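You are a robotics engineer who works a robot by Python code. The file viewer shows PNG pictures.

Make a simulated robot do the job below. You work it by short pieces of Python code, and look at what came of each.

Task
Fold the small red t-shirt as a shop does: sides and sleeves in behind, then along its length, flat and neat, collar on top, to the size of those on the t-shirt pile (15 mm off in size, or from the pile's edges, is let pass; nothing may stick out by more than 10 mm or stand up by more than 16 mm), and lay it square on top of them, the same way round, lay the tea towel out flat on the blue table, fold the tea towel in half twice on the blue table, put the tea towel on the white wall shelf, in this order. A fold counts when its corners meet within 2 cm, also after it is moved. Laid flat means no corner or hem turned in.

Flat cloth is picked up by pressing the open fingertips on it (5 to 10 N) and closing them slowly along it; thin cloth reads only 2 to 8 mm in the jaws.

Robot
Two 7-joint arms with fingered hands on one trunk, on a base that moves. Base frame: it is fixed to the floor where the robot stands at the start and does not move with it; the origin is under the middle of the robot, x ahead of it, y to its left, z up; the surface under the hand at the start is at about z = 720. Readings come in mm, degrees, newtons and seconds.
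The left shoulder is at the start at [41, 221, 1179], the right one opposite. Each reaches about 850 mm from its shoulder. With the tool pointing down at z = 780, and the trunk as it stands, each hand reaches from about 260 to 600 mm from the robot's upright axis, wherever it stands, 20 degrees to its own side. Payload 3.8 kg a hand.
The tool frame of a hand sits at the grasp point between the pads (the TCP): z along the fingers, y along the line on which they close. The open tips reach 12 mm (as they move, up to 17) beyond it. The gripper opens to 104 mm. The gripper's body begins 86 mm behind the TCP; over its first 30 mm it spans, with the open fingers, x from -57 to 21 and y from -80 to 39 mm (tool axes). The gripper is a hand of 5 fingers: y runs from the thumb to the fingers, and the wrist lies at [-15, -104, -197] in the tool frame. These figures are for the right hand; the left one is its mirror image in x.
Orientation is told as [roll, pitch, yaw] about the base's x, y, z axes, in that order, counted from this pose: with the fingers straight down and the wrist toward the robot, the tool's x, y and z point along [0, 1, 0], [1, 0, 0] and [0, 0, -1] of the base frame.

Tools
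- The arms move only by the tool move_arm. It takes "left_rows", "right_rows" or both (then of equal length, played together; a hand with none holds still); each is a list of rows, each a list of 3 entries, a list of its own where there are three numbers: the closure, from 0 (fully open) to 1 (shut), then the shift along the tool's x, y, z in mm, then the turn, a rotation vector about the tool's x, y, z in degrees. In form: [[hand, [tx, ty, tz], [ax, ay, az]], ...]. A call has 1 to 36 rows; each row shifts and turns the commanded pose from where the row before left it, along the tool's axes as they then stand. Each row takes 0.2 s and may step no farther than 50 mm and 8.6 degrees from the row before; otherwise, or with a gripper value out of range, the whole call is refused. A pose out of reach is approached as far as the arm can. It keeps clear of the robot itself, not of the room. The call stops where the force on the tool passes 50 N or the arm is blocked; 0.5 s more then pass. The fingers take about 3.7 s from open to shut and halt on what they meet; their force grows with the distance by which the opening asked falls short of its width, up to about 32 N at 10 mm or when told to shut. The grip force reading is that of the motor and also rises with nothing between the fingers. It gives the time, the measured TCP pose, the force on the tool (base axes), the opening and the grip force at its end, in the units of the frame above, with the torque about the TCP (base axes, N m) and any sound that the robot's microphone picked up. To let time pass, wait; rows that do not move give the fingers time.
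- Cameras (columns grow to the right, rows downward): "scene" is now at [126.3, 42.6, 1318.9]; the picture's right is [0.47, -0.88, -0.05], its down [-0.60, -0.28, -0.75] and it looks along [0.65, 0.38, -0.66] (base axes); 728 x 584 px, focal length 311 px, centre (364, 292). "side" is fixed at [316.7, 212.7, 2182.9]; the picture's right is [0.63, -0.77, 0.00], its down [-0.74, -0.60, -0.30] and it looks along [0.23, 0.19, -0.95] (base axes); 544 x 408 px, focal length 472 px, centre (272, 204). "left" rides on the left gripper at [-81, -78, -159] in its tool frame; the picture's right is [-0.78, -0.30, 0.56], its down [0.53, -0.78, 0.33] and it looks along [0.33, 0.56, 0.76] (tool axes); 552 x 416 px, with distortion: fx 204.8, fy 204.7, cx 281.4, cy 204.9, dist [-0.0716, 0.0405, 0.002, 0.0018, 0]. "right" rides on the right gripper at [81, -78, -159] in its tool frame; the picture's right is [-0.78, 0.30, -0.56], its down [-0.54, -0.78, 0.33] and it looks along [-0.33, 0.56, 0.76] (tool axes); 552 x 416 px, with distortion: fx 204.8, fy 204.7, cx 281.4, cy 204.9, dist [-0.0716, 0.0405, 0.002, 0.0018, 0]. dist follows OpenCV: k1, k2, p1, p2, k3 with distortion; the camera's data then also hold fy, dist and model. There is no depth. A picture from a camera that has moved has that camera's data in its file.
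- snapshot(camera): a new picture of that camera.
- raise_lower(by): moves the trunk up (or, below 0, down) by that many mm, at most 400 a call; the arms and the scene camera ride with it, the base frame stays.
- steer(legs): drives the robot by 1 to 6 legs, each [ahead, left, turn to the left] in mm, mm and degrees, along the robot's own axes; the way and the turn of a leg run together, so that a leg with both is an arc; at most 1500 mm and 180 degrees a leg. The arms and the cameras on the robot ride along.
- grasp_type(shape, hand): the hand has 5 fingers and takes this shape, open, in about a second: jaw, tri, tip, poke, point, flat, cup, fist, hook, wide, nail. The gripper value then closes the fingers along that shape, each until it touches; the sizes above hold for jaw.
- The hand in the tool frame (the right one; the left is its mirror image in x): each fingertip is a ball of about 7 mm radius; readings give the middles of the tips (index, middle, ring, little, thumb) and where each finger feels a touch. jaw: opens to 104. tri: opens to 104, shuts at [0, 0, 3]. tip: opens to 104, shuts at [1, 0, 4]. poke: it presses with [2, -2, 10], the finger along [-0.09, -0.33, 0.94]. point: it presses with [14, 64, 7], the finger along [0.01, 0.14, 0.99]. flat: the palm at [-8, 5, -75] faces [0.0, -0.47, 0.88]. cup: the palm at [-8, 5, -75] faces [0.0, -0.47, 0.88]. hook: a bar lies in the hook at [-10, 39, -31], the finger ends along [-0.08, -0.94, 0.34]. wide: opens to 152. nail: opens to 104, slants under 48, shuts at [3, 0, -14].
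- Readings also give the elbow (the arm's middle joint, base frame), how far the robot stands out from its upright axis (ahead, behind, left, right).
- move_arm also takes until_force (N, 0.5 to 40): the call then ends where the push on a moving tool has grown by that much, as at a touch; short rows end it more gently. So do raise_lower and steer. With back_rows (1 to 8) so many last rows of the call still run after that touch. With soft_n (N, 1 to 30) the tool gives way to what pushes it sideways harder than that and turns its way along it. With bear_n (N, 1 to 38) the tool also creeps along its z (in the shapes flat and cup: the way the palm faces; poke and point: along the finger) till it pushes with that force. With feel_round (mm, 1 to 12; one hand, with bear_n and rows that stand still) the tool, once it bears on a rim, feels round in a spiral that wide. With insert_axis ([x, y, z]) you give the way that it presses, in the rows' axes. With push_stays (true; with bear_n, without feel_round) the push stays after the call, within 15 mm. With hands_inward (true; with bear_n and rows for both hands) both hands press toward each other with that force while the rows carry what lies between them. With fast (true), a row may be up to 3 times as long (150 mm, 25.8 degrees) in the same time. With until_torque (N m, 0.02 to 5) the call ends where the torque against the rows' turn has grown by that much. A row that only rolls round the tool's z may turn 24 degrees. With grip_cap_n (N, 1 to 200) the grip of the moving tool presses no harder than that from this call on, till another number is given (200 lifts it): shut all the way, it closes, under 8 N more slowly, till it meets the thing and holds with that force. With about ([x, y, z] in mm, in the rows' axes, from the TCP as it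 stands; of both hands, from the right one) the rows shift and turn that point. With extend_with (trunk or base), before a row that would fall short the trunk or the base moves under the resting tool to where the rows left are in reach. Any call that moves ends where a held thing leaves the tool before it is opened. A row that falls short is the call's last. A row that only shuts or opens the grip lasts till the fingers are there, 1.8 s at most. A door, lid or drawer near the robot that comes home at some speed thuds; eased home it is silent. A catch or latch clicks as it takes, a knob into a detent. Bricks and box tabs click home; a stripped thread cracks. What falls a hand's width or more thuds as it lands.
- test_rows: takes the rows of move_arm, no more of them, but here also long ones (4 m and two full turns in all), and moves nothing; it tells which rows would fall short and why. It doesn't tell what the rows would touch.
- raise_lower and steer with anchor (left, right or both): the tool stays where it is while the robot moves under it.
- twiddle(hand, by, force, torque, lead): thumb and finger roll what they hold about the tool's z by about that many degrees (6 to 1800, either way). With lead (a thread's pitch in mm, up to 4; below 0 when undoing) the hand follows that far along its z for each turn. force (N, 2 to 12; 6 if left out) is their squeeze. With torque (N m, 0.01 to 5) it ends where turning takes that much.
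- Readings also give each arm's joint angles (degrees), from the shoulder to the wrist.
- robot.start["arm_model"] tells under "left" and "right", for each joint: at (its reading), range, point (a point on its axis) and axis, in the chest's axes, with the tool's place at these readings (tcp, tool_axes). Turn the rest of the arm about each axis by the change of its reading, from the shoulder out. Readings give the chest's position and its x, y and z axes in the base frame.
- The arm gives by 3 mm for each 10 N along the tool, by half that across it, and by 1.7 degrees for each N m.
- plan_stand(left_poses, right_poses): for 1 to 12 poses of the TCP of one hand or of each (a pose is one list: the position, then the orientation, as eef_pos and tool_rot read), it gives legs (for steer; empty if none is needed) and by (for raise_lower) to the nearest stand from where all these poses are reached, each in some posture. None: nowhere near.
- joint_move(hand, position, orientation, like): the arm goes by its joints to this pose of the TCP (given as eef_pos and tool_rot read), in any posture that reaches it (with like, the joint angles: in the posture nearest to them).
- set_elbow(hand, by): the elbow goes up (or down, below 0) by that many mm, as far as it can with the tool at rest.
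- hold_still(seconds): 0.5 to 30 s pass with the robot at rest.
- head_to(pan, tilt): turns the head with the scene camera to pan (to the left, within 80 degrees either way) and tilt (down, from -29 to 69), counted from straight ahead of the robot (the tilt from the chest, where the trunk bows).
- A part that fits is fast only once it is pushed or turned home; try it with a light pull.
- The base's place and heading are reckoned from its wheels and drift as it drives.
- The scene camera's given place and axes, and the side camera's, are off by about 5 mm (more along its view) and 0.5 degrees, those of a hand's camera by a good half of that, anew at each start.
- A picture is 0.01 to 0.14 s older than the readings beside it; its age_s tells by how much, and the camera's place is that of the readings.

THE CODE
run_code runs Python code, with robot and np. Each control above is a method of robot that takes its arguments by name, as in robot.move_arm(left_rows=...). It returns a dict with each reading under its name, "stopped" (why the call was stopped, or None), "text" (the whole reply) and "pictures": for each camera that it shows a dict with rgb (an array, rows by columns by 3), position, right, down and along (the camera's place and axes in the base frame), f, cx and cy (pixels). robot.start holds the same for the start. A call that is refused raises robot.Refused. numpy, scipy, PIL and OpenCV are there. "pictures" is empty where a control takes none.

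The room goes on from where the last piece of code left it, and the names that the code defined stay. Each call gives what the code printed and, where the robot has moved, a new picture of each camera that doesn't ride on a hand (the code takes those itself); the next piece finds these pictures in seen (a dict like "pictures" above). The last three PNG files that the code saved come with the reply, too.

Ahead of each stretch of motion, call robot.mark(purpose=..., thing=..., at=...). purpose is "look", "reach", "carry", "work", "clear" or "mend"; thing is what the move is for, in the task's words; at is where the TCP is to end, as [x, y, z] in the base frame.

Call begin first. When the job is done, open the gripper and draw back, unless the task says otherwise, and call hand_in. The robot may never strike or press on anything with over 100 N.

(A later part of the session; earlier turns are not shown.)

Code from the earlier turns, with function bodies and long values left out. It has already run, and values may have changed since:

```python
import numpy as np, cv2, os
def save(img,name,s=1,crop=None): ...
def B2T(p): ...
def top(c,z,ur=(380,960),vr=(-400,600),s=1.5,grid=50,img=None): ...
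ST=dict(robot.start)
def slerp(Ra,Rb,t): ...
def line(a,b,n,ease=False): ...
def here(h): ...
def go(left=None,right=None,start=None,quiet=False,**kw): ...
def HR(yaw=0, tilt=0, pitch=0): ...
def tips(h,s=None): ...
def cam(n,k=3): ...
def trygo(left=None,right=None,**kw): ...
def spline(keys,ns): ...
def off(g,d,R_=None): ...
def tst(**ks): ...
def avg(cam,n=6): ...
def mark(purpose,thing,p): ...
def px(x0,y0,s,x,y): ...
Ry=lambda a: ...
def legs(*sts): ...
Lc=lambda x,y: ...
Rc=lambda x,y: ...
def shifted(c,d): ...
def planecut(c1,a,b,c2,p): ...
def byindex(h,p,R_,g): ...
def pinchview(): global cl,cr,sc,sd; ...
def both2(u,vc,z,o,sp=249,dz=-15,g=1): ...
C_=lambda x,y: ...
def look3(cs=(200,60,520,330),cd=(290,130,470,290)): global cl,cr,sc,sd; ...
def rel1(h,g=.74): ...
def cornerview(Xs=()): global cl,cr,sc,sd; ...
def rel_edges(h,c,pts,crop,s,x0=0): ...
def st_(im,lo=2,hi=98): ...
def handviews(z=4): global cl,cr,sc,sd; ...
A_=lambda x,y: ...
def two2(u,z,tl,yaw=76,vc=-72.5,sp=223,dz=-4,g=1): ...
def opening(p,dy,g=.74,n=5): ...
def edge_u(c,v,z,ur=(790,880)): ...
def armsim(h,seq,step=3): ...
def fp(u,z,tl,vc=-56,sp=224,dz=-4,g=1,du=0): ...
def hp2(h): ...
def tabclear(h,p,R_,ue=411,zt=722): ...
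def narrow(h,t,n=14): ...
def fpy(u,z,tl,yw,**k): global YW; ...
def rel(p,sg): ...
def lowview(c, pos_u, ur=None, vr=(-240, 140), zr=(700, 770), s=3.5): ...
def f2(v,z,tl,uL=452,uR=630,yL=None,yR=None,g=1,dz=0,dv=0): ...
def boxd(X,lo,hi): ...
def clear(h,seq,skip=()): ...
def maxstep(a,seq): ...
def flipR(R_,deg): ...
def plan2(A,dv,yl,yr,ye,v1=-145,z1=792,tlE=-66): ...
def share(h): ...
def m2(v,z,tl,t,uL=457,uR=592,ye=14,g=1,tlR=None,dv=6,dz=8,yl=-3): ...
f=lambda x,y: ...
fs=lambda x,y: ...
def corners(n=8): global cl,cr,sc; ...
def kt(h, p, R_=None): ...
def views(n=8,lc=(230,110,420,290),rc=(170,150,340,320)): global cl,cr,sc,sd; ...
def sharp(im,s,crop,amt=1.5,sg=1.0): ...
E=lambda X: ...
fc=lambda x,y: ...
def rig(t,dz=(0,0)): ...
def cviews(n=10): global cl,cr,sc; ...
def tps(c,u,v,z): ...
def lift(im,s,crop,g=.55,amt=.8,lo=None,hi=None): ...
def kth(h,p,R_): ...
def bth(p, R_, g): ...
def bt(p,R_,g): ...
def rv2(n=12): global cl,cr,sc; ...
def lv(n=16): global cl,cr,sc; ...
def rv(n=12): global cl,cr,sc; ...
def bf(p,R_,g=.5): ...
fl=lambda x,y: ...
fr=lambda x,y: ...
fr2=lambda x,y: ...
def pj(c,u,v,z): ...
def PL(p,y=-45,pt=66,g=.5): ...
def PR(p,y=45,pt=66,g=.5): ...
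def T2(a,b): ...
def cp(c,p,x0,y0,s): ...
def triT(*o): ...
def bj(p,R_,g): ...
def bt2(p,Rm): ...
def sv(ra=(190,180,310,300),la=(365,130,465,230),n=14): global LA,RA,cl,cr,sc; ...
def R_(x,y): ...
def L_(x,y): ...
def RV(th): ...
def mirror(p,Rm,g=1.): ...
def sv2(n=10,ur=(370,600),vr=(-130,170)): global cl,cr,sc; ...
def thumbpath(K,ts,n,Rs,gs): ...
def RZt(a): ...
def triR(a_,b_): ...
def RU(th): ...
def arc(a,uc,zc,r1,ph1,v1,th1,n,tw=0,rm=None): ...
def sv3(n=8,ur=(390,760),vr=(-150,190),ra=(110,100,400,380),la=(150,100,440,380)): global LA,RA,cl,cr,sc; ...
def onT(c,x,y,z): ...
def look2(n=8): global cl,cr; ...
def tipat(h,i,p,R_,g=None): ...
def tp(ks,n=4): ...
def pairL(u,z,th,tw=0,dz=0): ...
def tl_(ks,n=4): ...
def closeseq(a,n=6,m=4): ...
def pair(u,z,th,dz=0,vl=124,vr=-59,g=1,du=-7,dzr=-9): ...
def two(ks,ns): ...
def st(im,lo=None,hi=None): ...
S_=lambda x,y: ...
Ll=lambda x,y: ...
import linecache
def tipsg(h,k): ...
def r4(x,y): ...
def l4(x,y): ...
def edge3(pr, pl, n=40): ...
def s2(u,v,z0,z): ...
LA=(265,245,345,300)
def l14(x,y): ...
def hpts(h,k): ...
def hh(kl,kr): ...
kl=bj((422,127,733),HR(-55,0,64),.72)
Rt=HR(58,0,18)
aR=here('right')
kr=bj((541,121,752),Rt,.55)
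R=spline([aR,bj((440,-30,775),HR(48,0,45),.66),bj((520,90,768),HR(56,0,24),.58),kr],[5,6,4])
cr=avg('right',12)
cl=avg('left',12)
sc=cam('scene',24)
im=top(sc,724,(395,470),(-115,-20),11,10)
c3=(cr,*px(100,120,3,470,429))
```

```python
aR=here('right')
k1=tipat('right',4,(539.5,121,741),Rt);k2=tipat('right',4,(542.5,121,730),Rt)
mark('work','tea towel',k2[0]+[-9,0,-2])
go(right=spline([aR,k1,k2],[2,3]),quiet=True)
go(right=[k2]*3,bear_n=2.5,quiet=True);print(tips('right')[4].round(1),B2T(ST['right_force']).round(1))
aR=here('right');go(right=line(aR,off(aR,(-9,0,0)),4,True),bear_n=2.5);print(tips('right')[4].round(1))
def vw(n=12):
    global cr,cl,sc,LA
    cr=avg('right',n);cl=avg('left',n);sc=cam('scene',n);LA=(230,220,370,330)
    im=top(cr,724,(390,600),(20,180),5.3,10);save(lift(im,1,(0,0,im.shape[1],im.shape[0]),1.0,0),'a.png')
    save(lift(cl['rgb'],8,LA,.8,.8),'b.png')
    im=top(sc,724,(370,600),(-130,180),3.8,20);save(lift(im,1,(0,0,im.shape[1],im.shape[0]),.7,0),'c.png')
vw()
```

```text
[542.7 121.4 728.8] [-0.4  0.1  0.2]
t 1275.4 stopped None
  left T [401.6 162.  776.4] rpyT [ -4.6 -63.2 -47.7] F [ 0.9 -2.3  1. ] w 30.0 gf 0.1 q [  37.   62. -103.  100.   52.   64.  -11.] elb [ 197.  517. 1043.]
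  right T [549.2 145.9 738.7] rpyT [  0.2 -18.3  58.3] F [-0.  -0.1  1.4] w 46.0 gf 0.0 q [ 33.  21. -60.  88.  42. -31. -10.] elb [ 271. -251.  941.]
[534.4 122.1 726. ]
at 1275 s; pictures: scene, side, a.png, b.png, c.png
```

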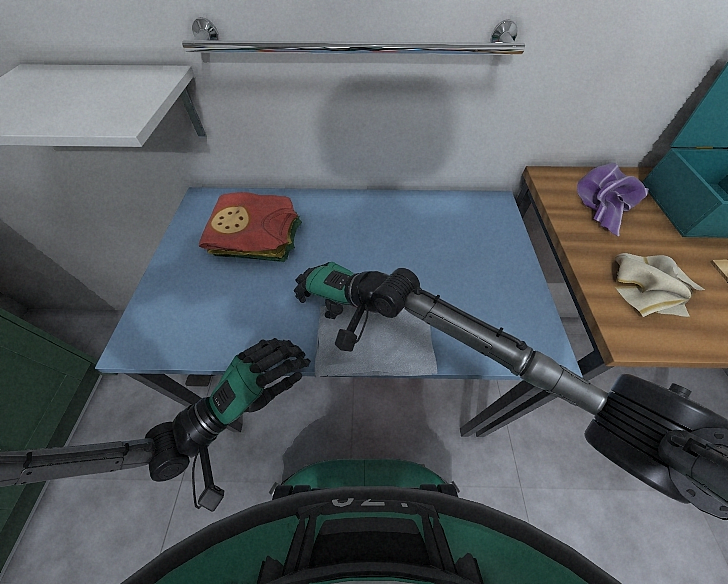

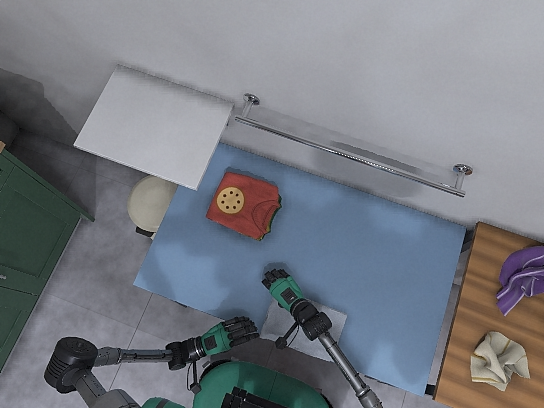

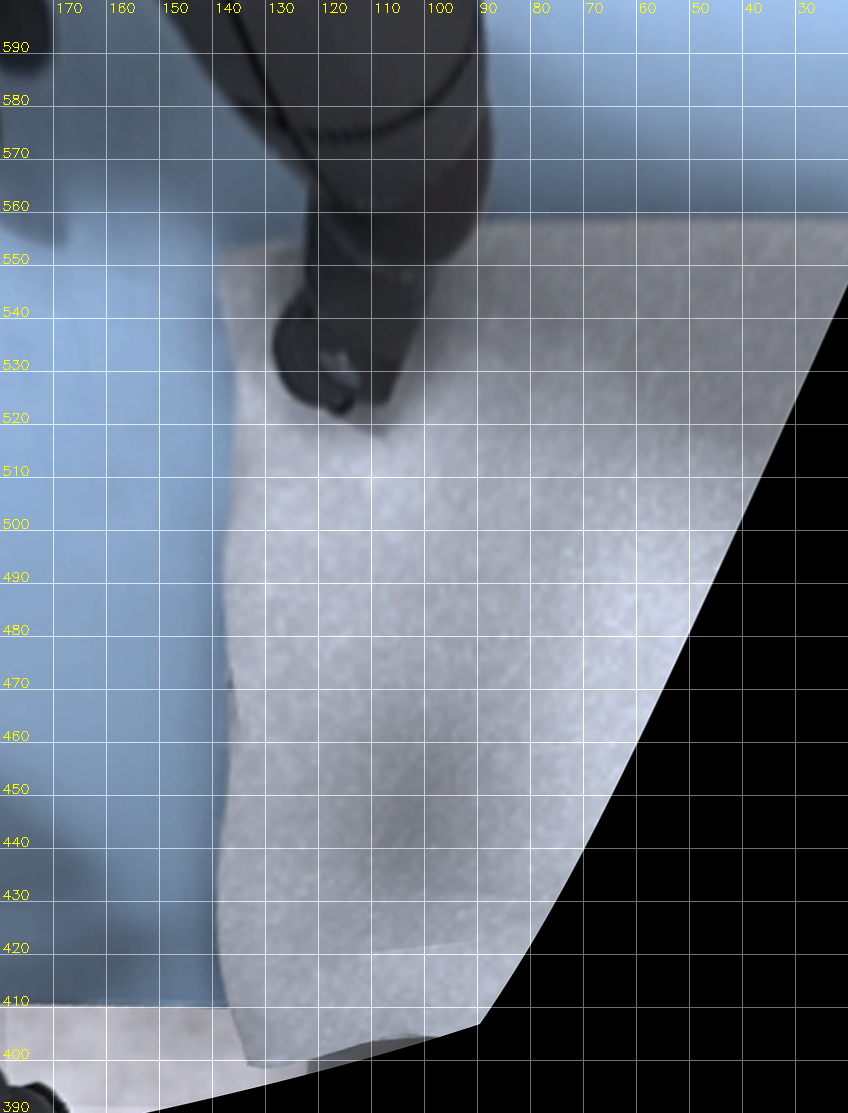

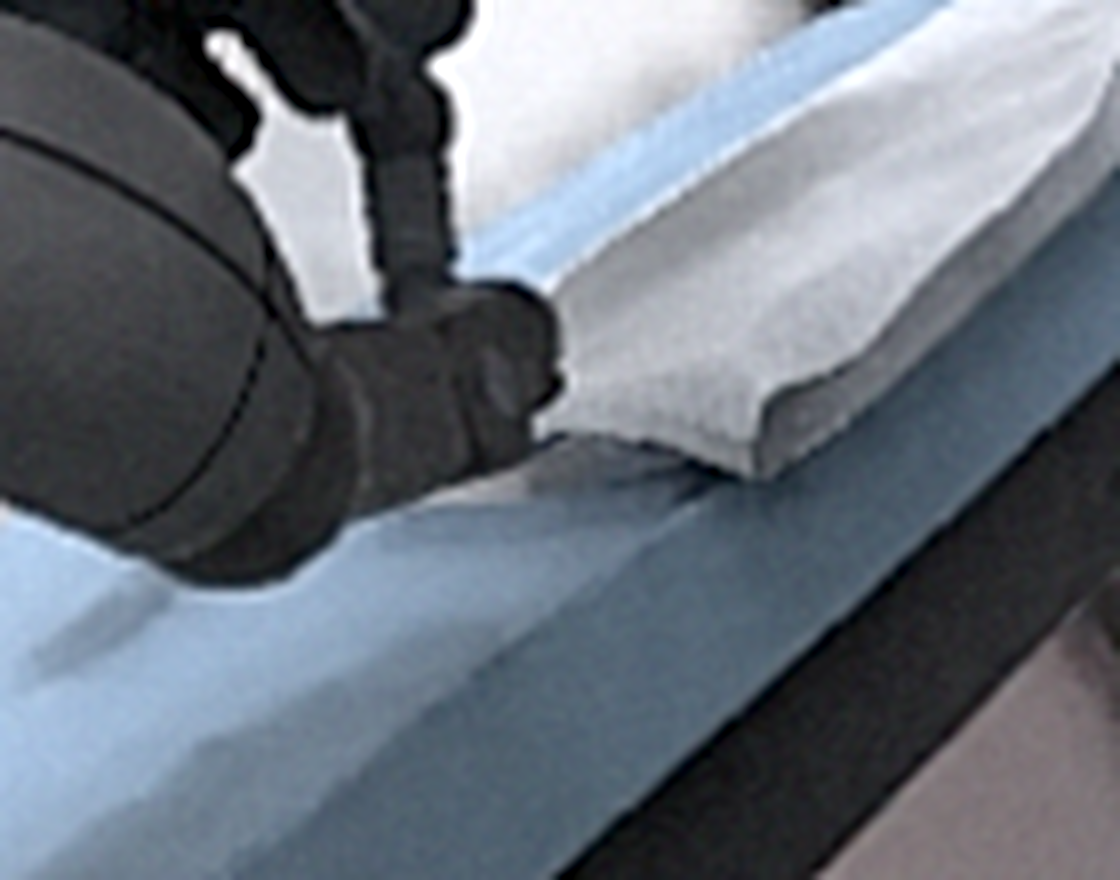

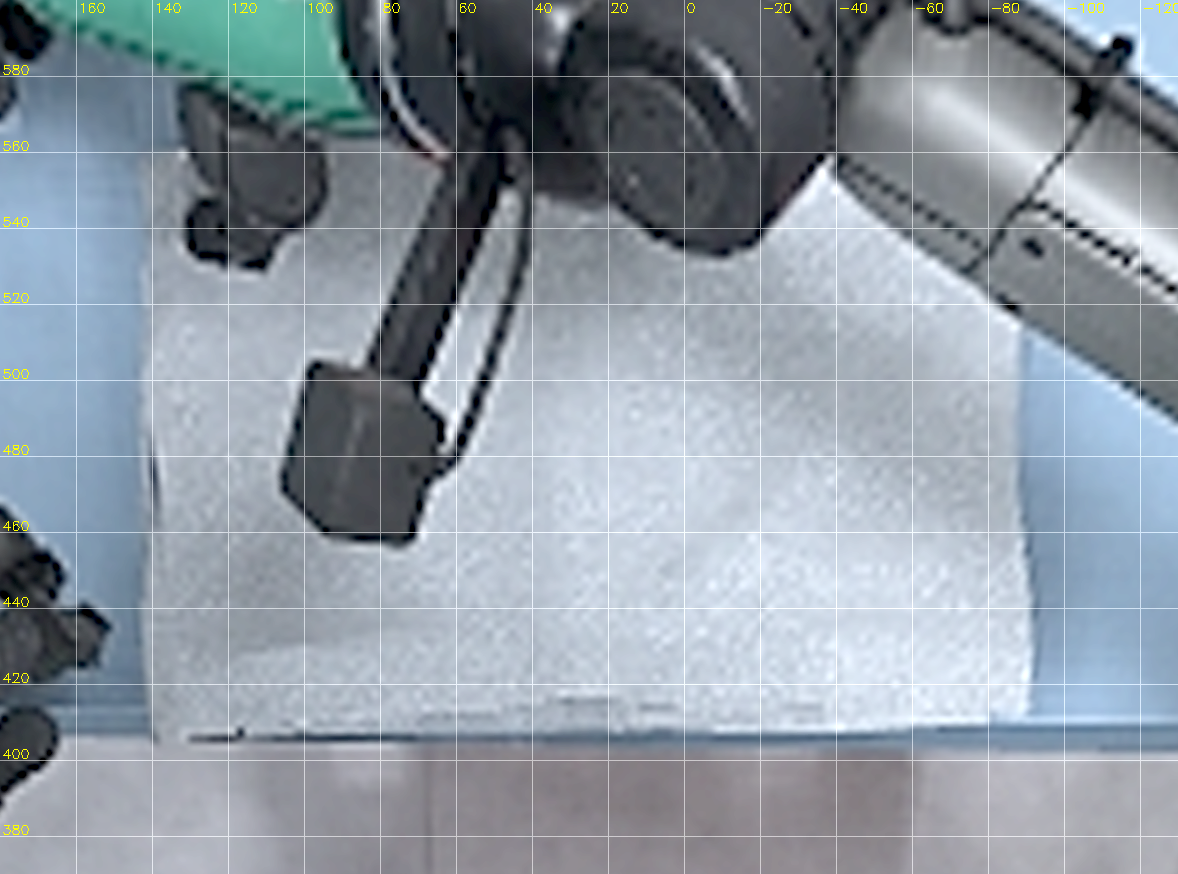

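```python
aL=here('left');aR=here('right');t0=tips('left')[4];Rg=HR(-52,0,62)
K=[t0,(387,156,728),(388,140,704),(404,127,703),(405,126,722),(410,126,734),(417.5,126,742),(424,126,741)]
L=thumbpath(K,[0,.16,.32,.48,.64,.76,.88,1],18,lambda t:slerp(aL[1],Rg,min(1,3*t)),([0,.3,1],[.72,.64,.64]))
R=line(aR,off(aR,(-2.5,0,-.5)),4);R+=[R[-1]]*14
print(min(hh(l,r_) for l,r_ in zip(L,R)))
mark('work','tea towel',L[-1][0]-[0,0,8])
r=trygo(L,R);print(tips('left')[4].round(1));vw()
```

```text
(27, 2, 12)
t 1279.3 stopped None
  left T [430.4 118.6 765.2] rpyT [ -0.4 -61.8 -51.5] F [ 0.9 -2.   0.9] w 38.2 gf 0.1 q [  38.   55. -101.   97.   56.   57.  -14.] elb [ 216.  494. 1021.]
  right T [546.9 145.7 738.9] rpyT [  0.2 -18.2  58.3] F [ 0.3 -0.2  3.7] w 46.0 gf 0.0 q [ 33.  21. -60.  88.  42. -31.  -9.] elb [ 269. -251.  941.]
[424.1 126.6 739.8]
at 1279 s; pictures: scene, side, a.png, b.png, c.png
```

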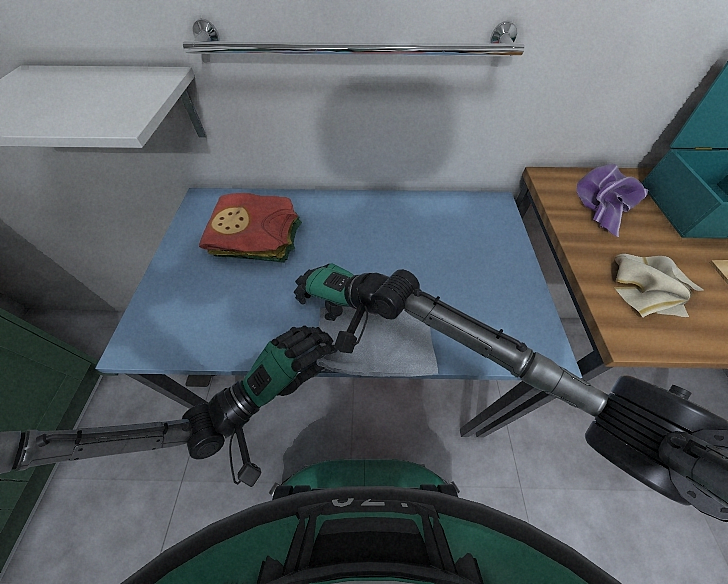

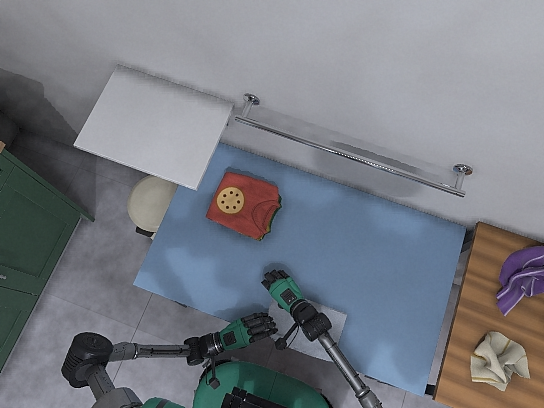

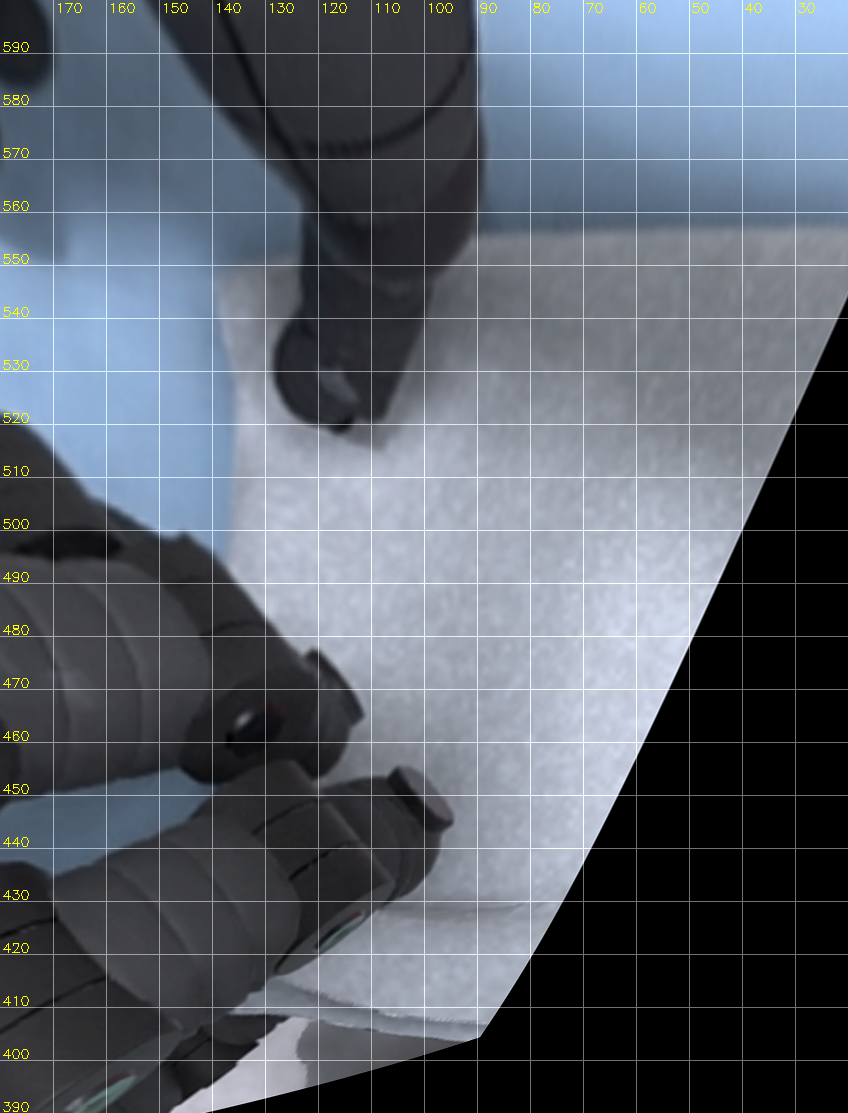

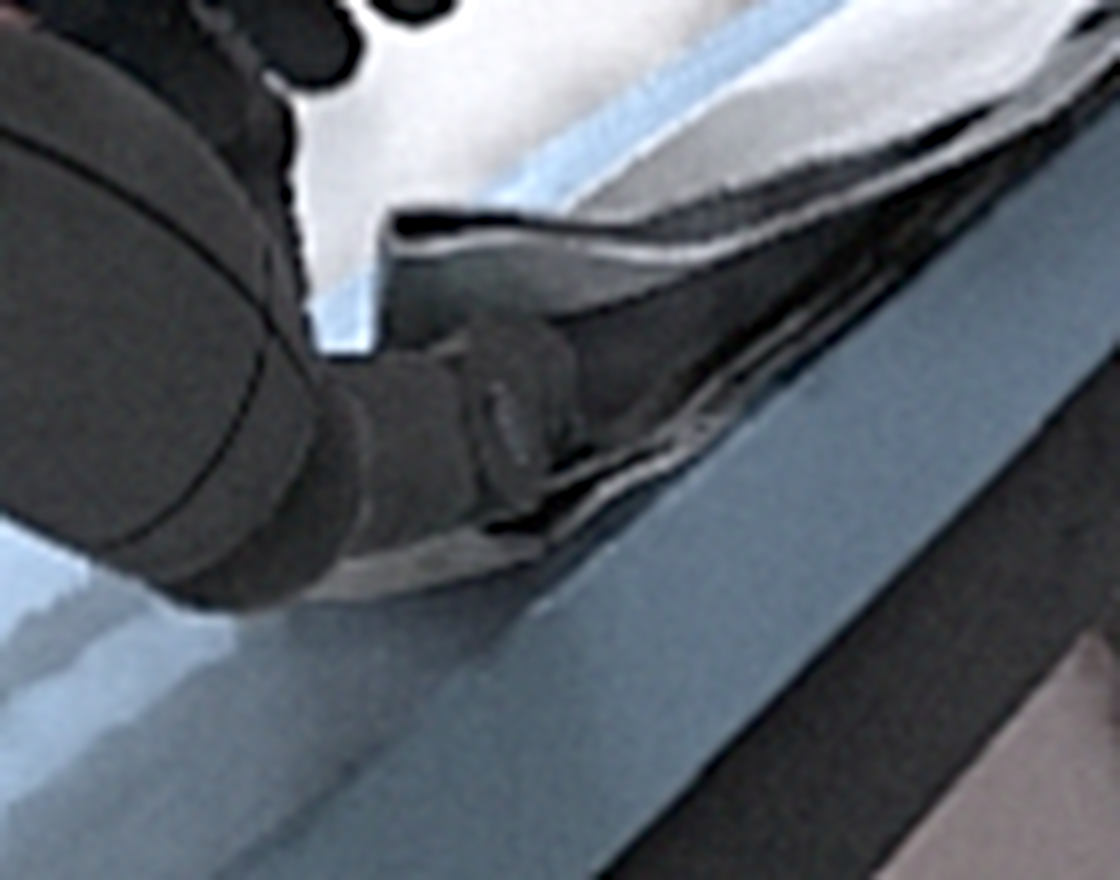

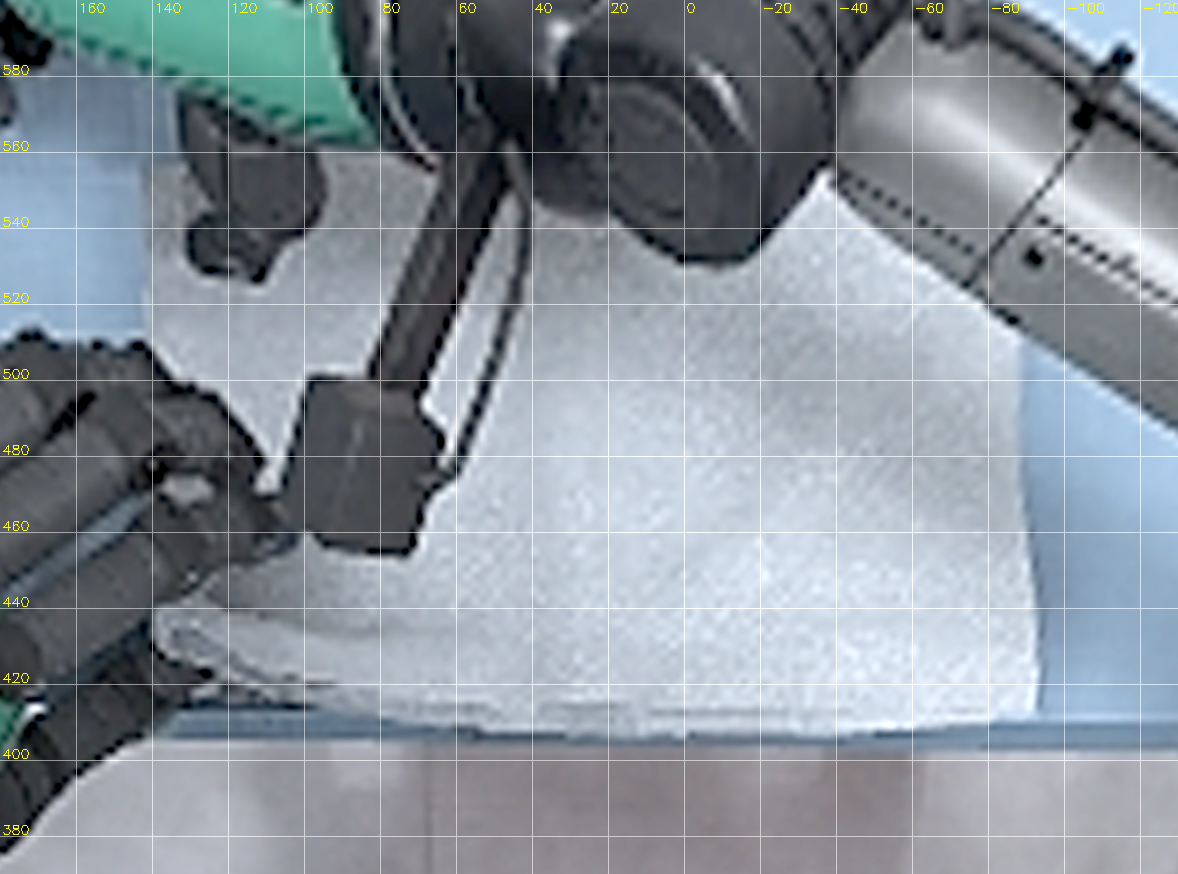

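```python
aL=here('left')
r=go(left=line(aL,off(aL,(0.5,0,-14)),5),until_force=3);print(tips('left')[4].round(1))
if r['stopped']:
    aR=here('right');mark('work','tea towel',aR[0]+[18,0,0])
    go(right=line(aR,off(aR,(12,0,0)),6,True),bear_n=2.5);print(tips('right')[4].round(1))
vw()
```

```text
t 1281.0 stopped stopped in row 5 (left hand): the force on the tool changed by as much as was asked; the commanded pose now lies on the row's line, as far along as the tool got
  left T [430.5 118.4 755.6] rpyT [ -0.5 -61.8 -51.4] F [ 1.2 -2.3  4.3] w 35.5 gf 0.0 q [  37.   54. -101.   94.   55.   58.  -14.] elb [ 218.  489. 1015.]
  right T [546.5 145.7 738.8] rpyT [  0.2 -18.2  58.3] F [-0.2  0.2  1.8] w 47.2 gf 0.2 q [ 33.  21. -60.  88.  42. -31.  -9.] elb [ 269. -251.  941.]
[425.1 126.  732.3]
t 1282.7 stopped None
  left T [430.9 118.  756.8] rpyT [ -0.5 -61.9 -51.4] F [ 1.6 -2.6  6.6] w 38.2 gf 0.1 q [  37.   54. -101.   94.   55.   58.  -14.] elb [ 218.  489. 1015.]
  right T [558.2 145.6 739.2] rpyT [  0.2 -18.2  58.2] F [-1.1  0.3  1.1] w 46.8 gf 0.0 q [ 35.  20. -60.  86.  44. -31. -11.] elb [ 276. -248.  945.]
[544.  120.5 726.3]
at 1283 s; pictures: scene, side, a.png, b.png, c.png
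```

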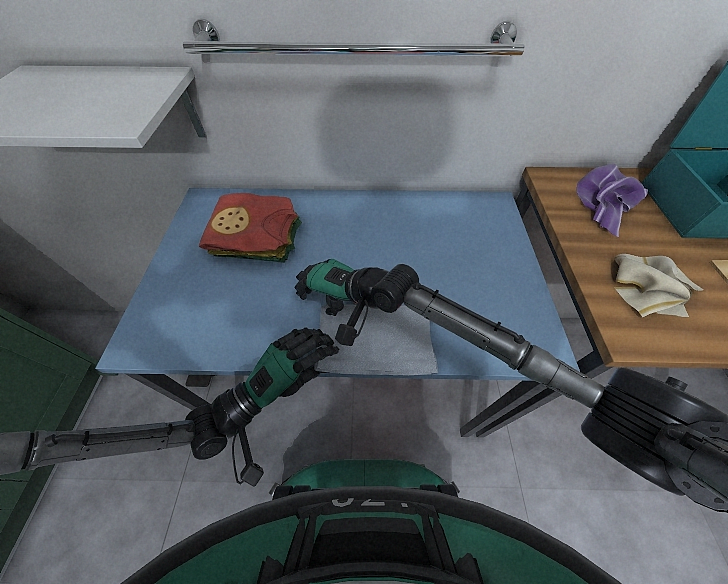

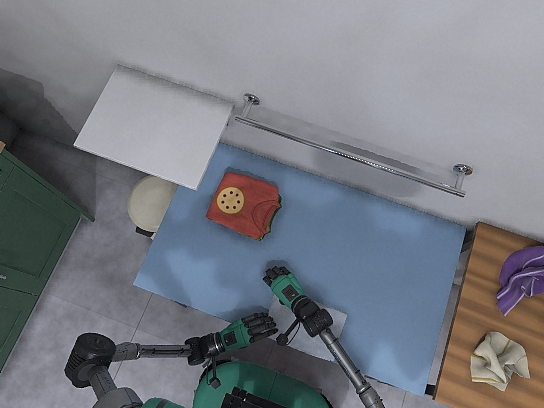

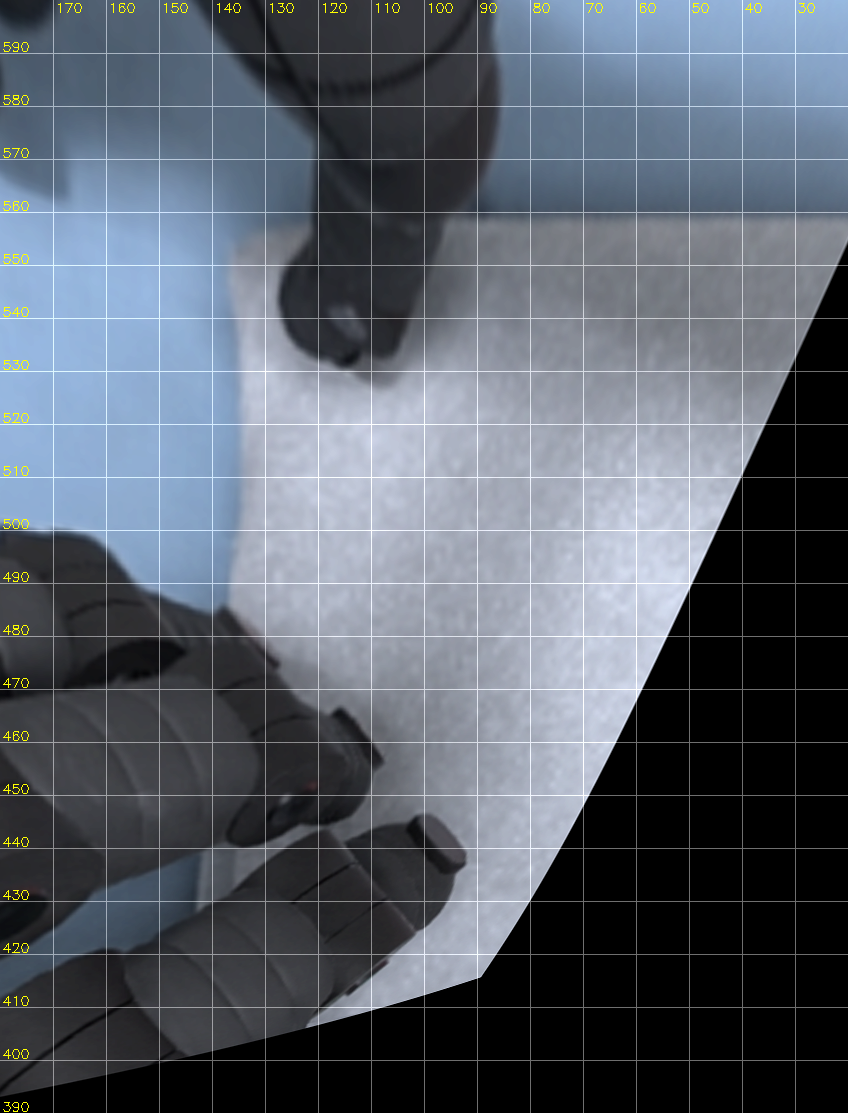

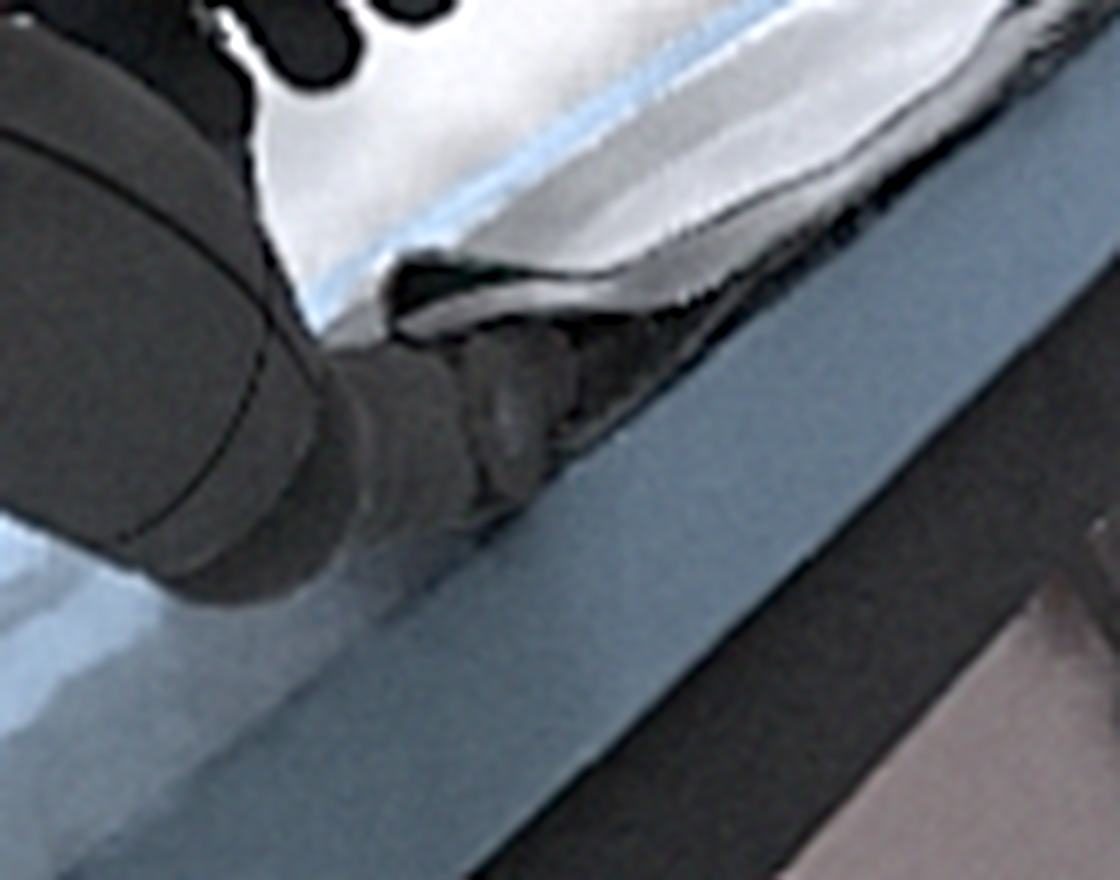

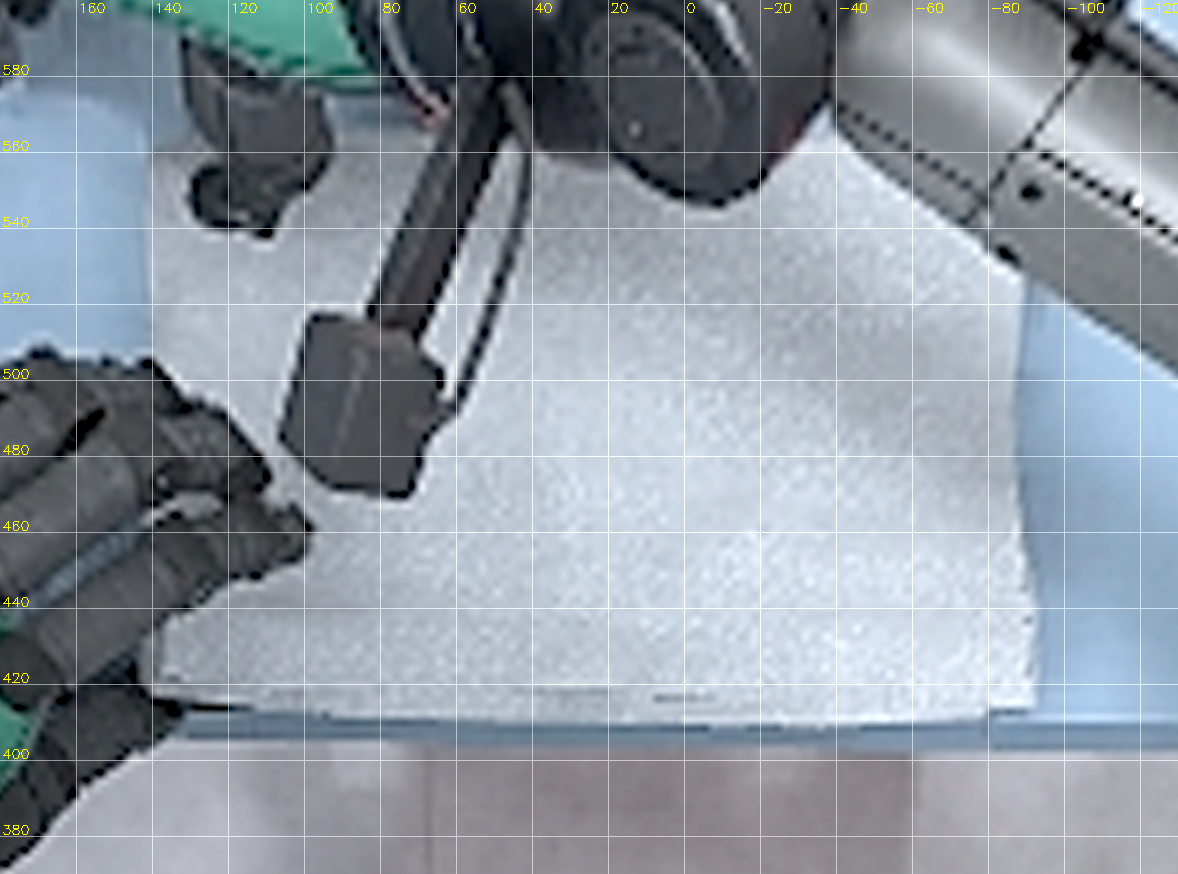

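```python
aR=here('right');k=off(aR,(9,0,0))
go(right=line(aR,k,5,True),bear_n=3,quiet=True);print(tips('right')[4].round(1))
aR=here('right');go(right=[aR]*4,bear_n=7);print(tips('right')[4].round(1))
vw()
```

```text
[553.4 122.8 726.8]
t 1285.3 stopped None
  left T [430.8 117.8 757.2] rpyT [ -0.4 -61.9 -51.5] F [ 2.1 -3.1  6.7] w 39.0 gf 0.1 q [  37.   54. -101.   94.   55.   58.  -14.] elb [ 218.  489. 1015.]
  right T [568.2 147.6 738.2] rpyT [  0.2 -18.3  58.2] F [-1.9 -0.7  6.8] w 46.8 gf 0.0 q [ 36.  19. -61.  83.  46. -30. -13.] elb [ 284. -242.  948.]
[552.4 122.7 725.1]
at 1285 s; pictures: scene, side, a.png, b.png, c.png
```

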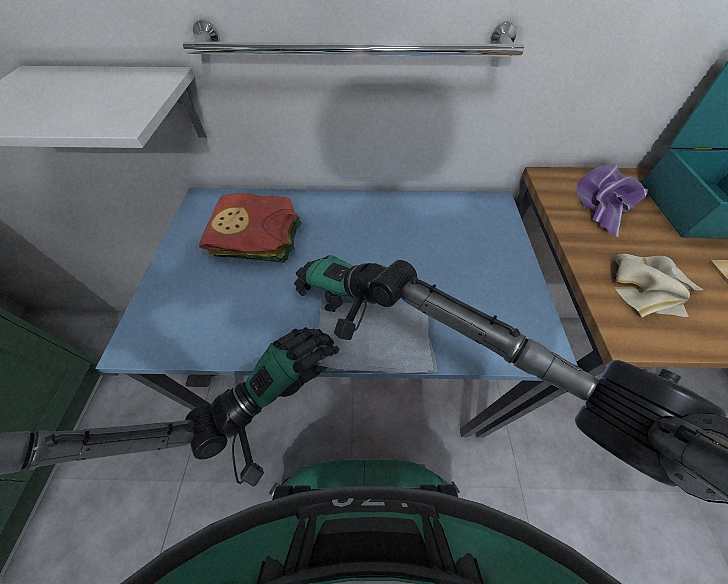

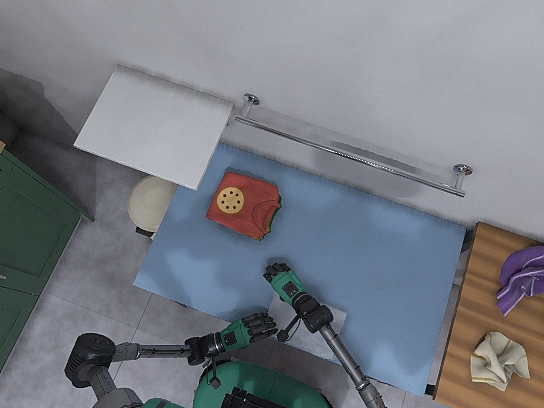

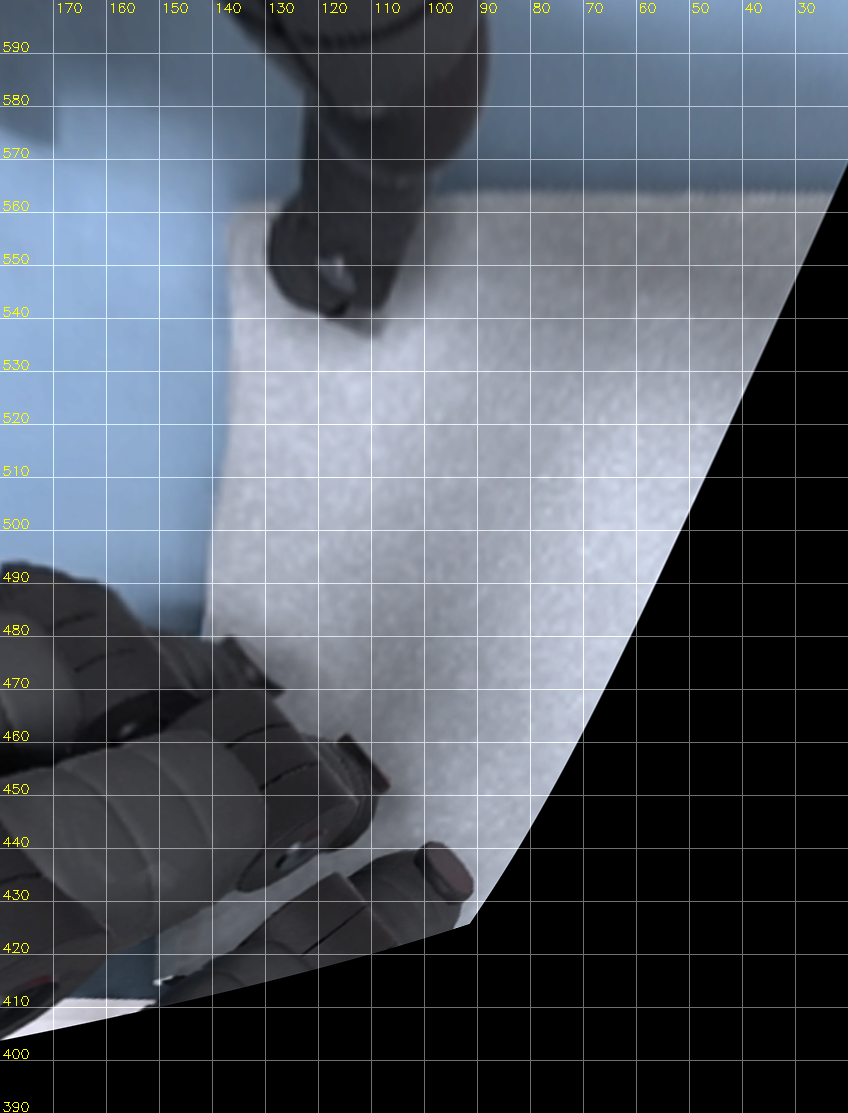

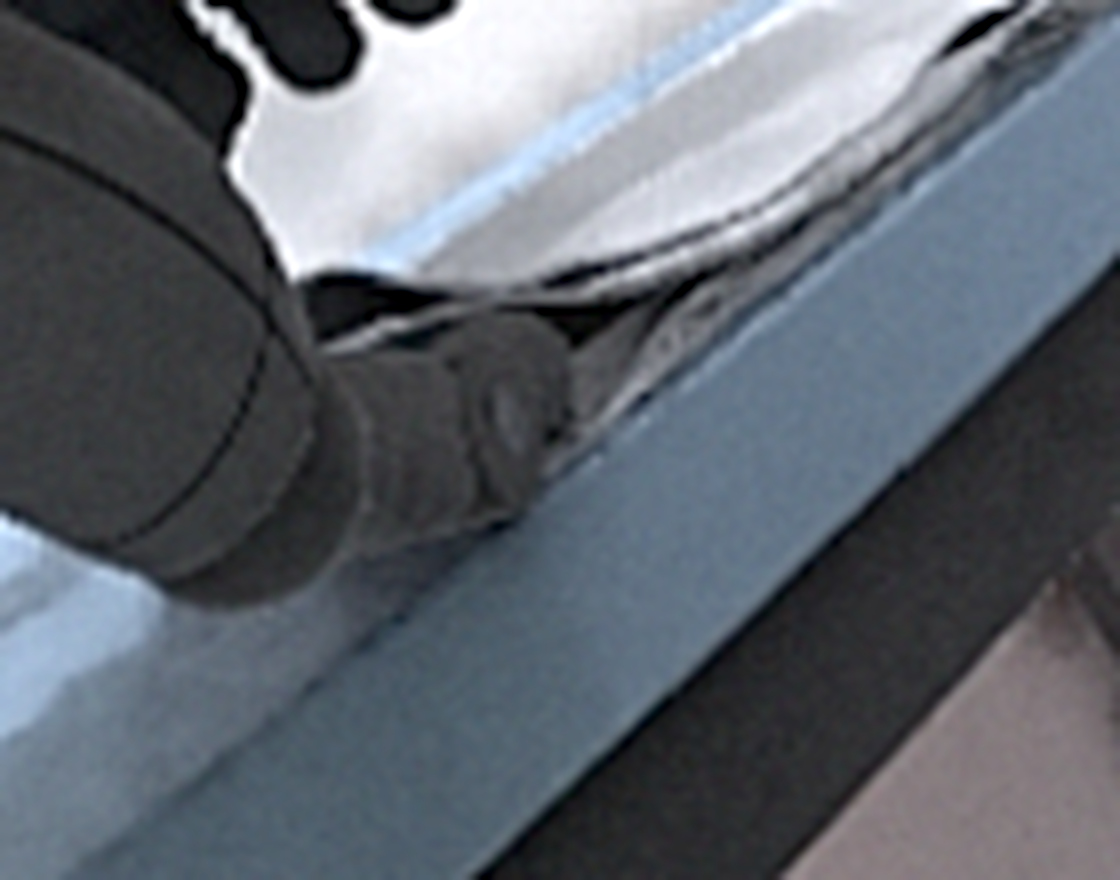

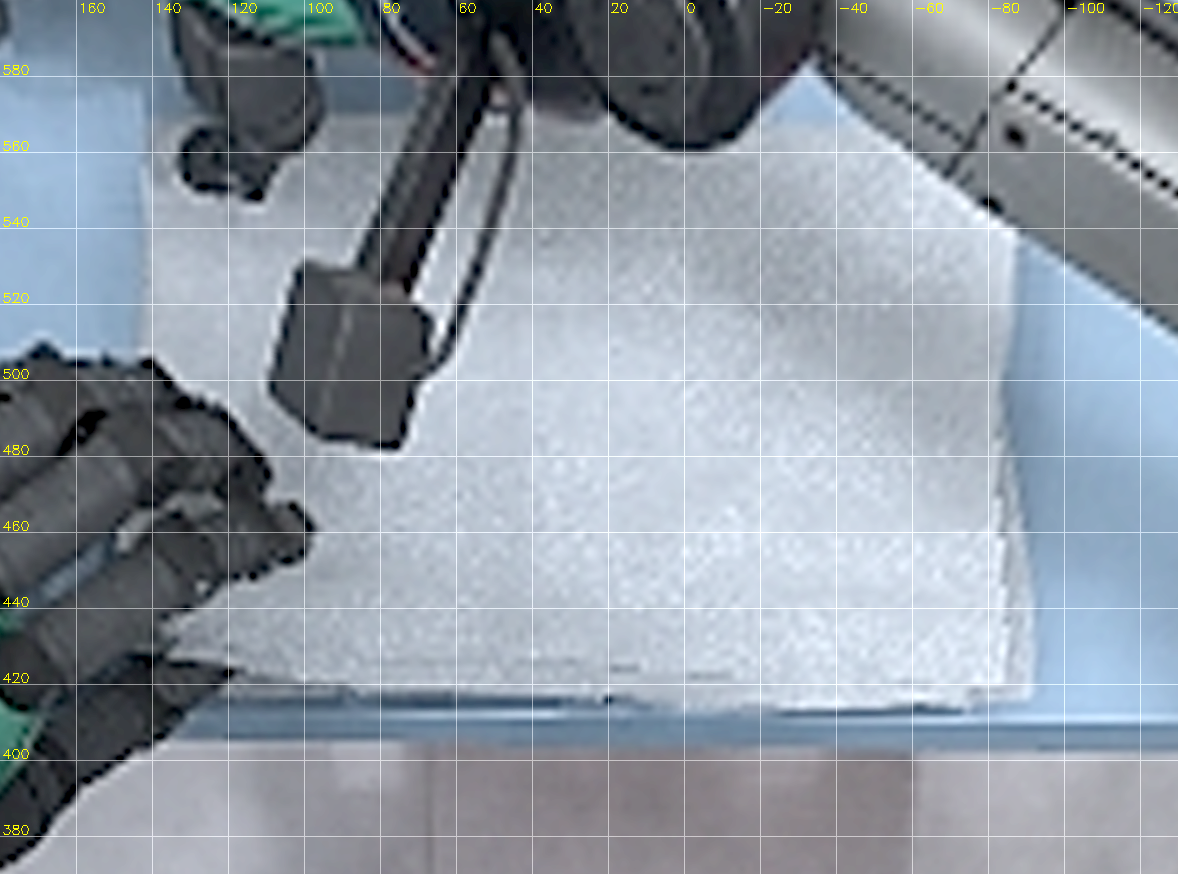

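```python
aR=here('right')
kv=bj((452,-95,785),HR(46,0,40),.55)
R=spline([aR,off(aR,(0,0,14)),bj((520,50,775),HR(54,0,26),.55),kv],[3,5,7])
print(maxstep(aR,R),min(hh(here('left'),k) for k in R))
mark('clear','tea towel',kv[0])
r=trygo(right=R)
sv3(12,(370,600),(-130,180))
```

```text
(np.float64(29.4), np.float64(2.3)) (37, 2, 12)
t 1288.9 stopped None
  left T [430.8 117.9 757.2] rpyT [ -0.5 -61.9 -51.4] F [ 1.4 -3.2  7.2] w 38.6 gf 0.1 q [  37.   54. -101.   94.   55.   58.  -14.] elb [ 218.  489. 1015.]
  right T [467.6 -80.5 804.7] rpyT [ -0.2 -39.9  46.4] F [-0.3  0.2  0.3] w 45.6 gf 0.1 q [ -5.  67. -38. 119.  45.  13.  -4.] elb [ 127. -435. 1054.]
at 1289 s; pictures: scene, side, a.png, b.png, c.png
```

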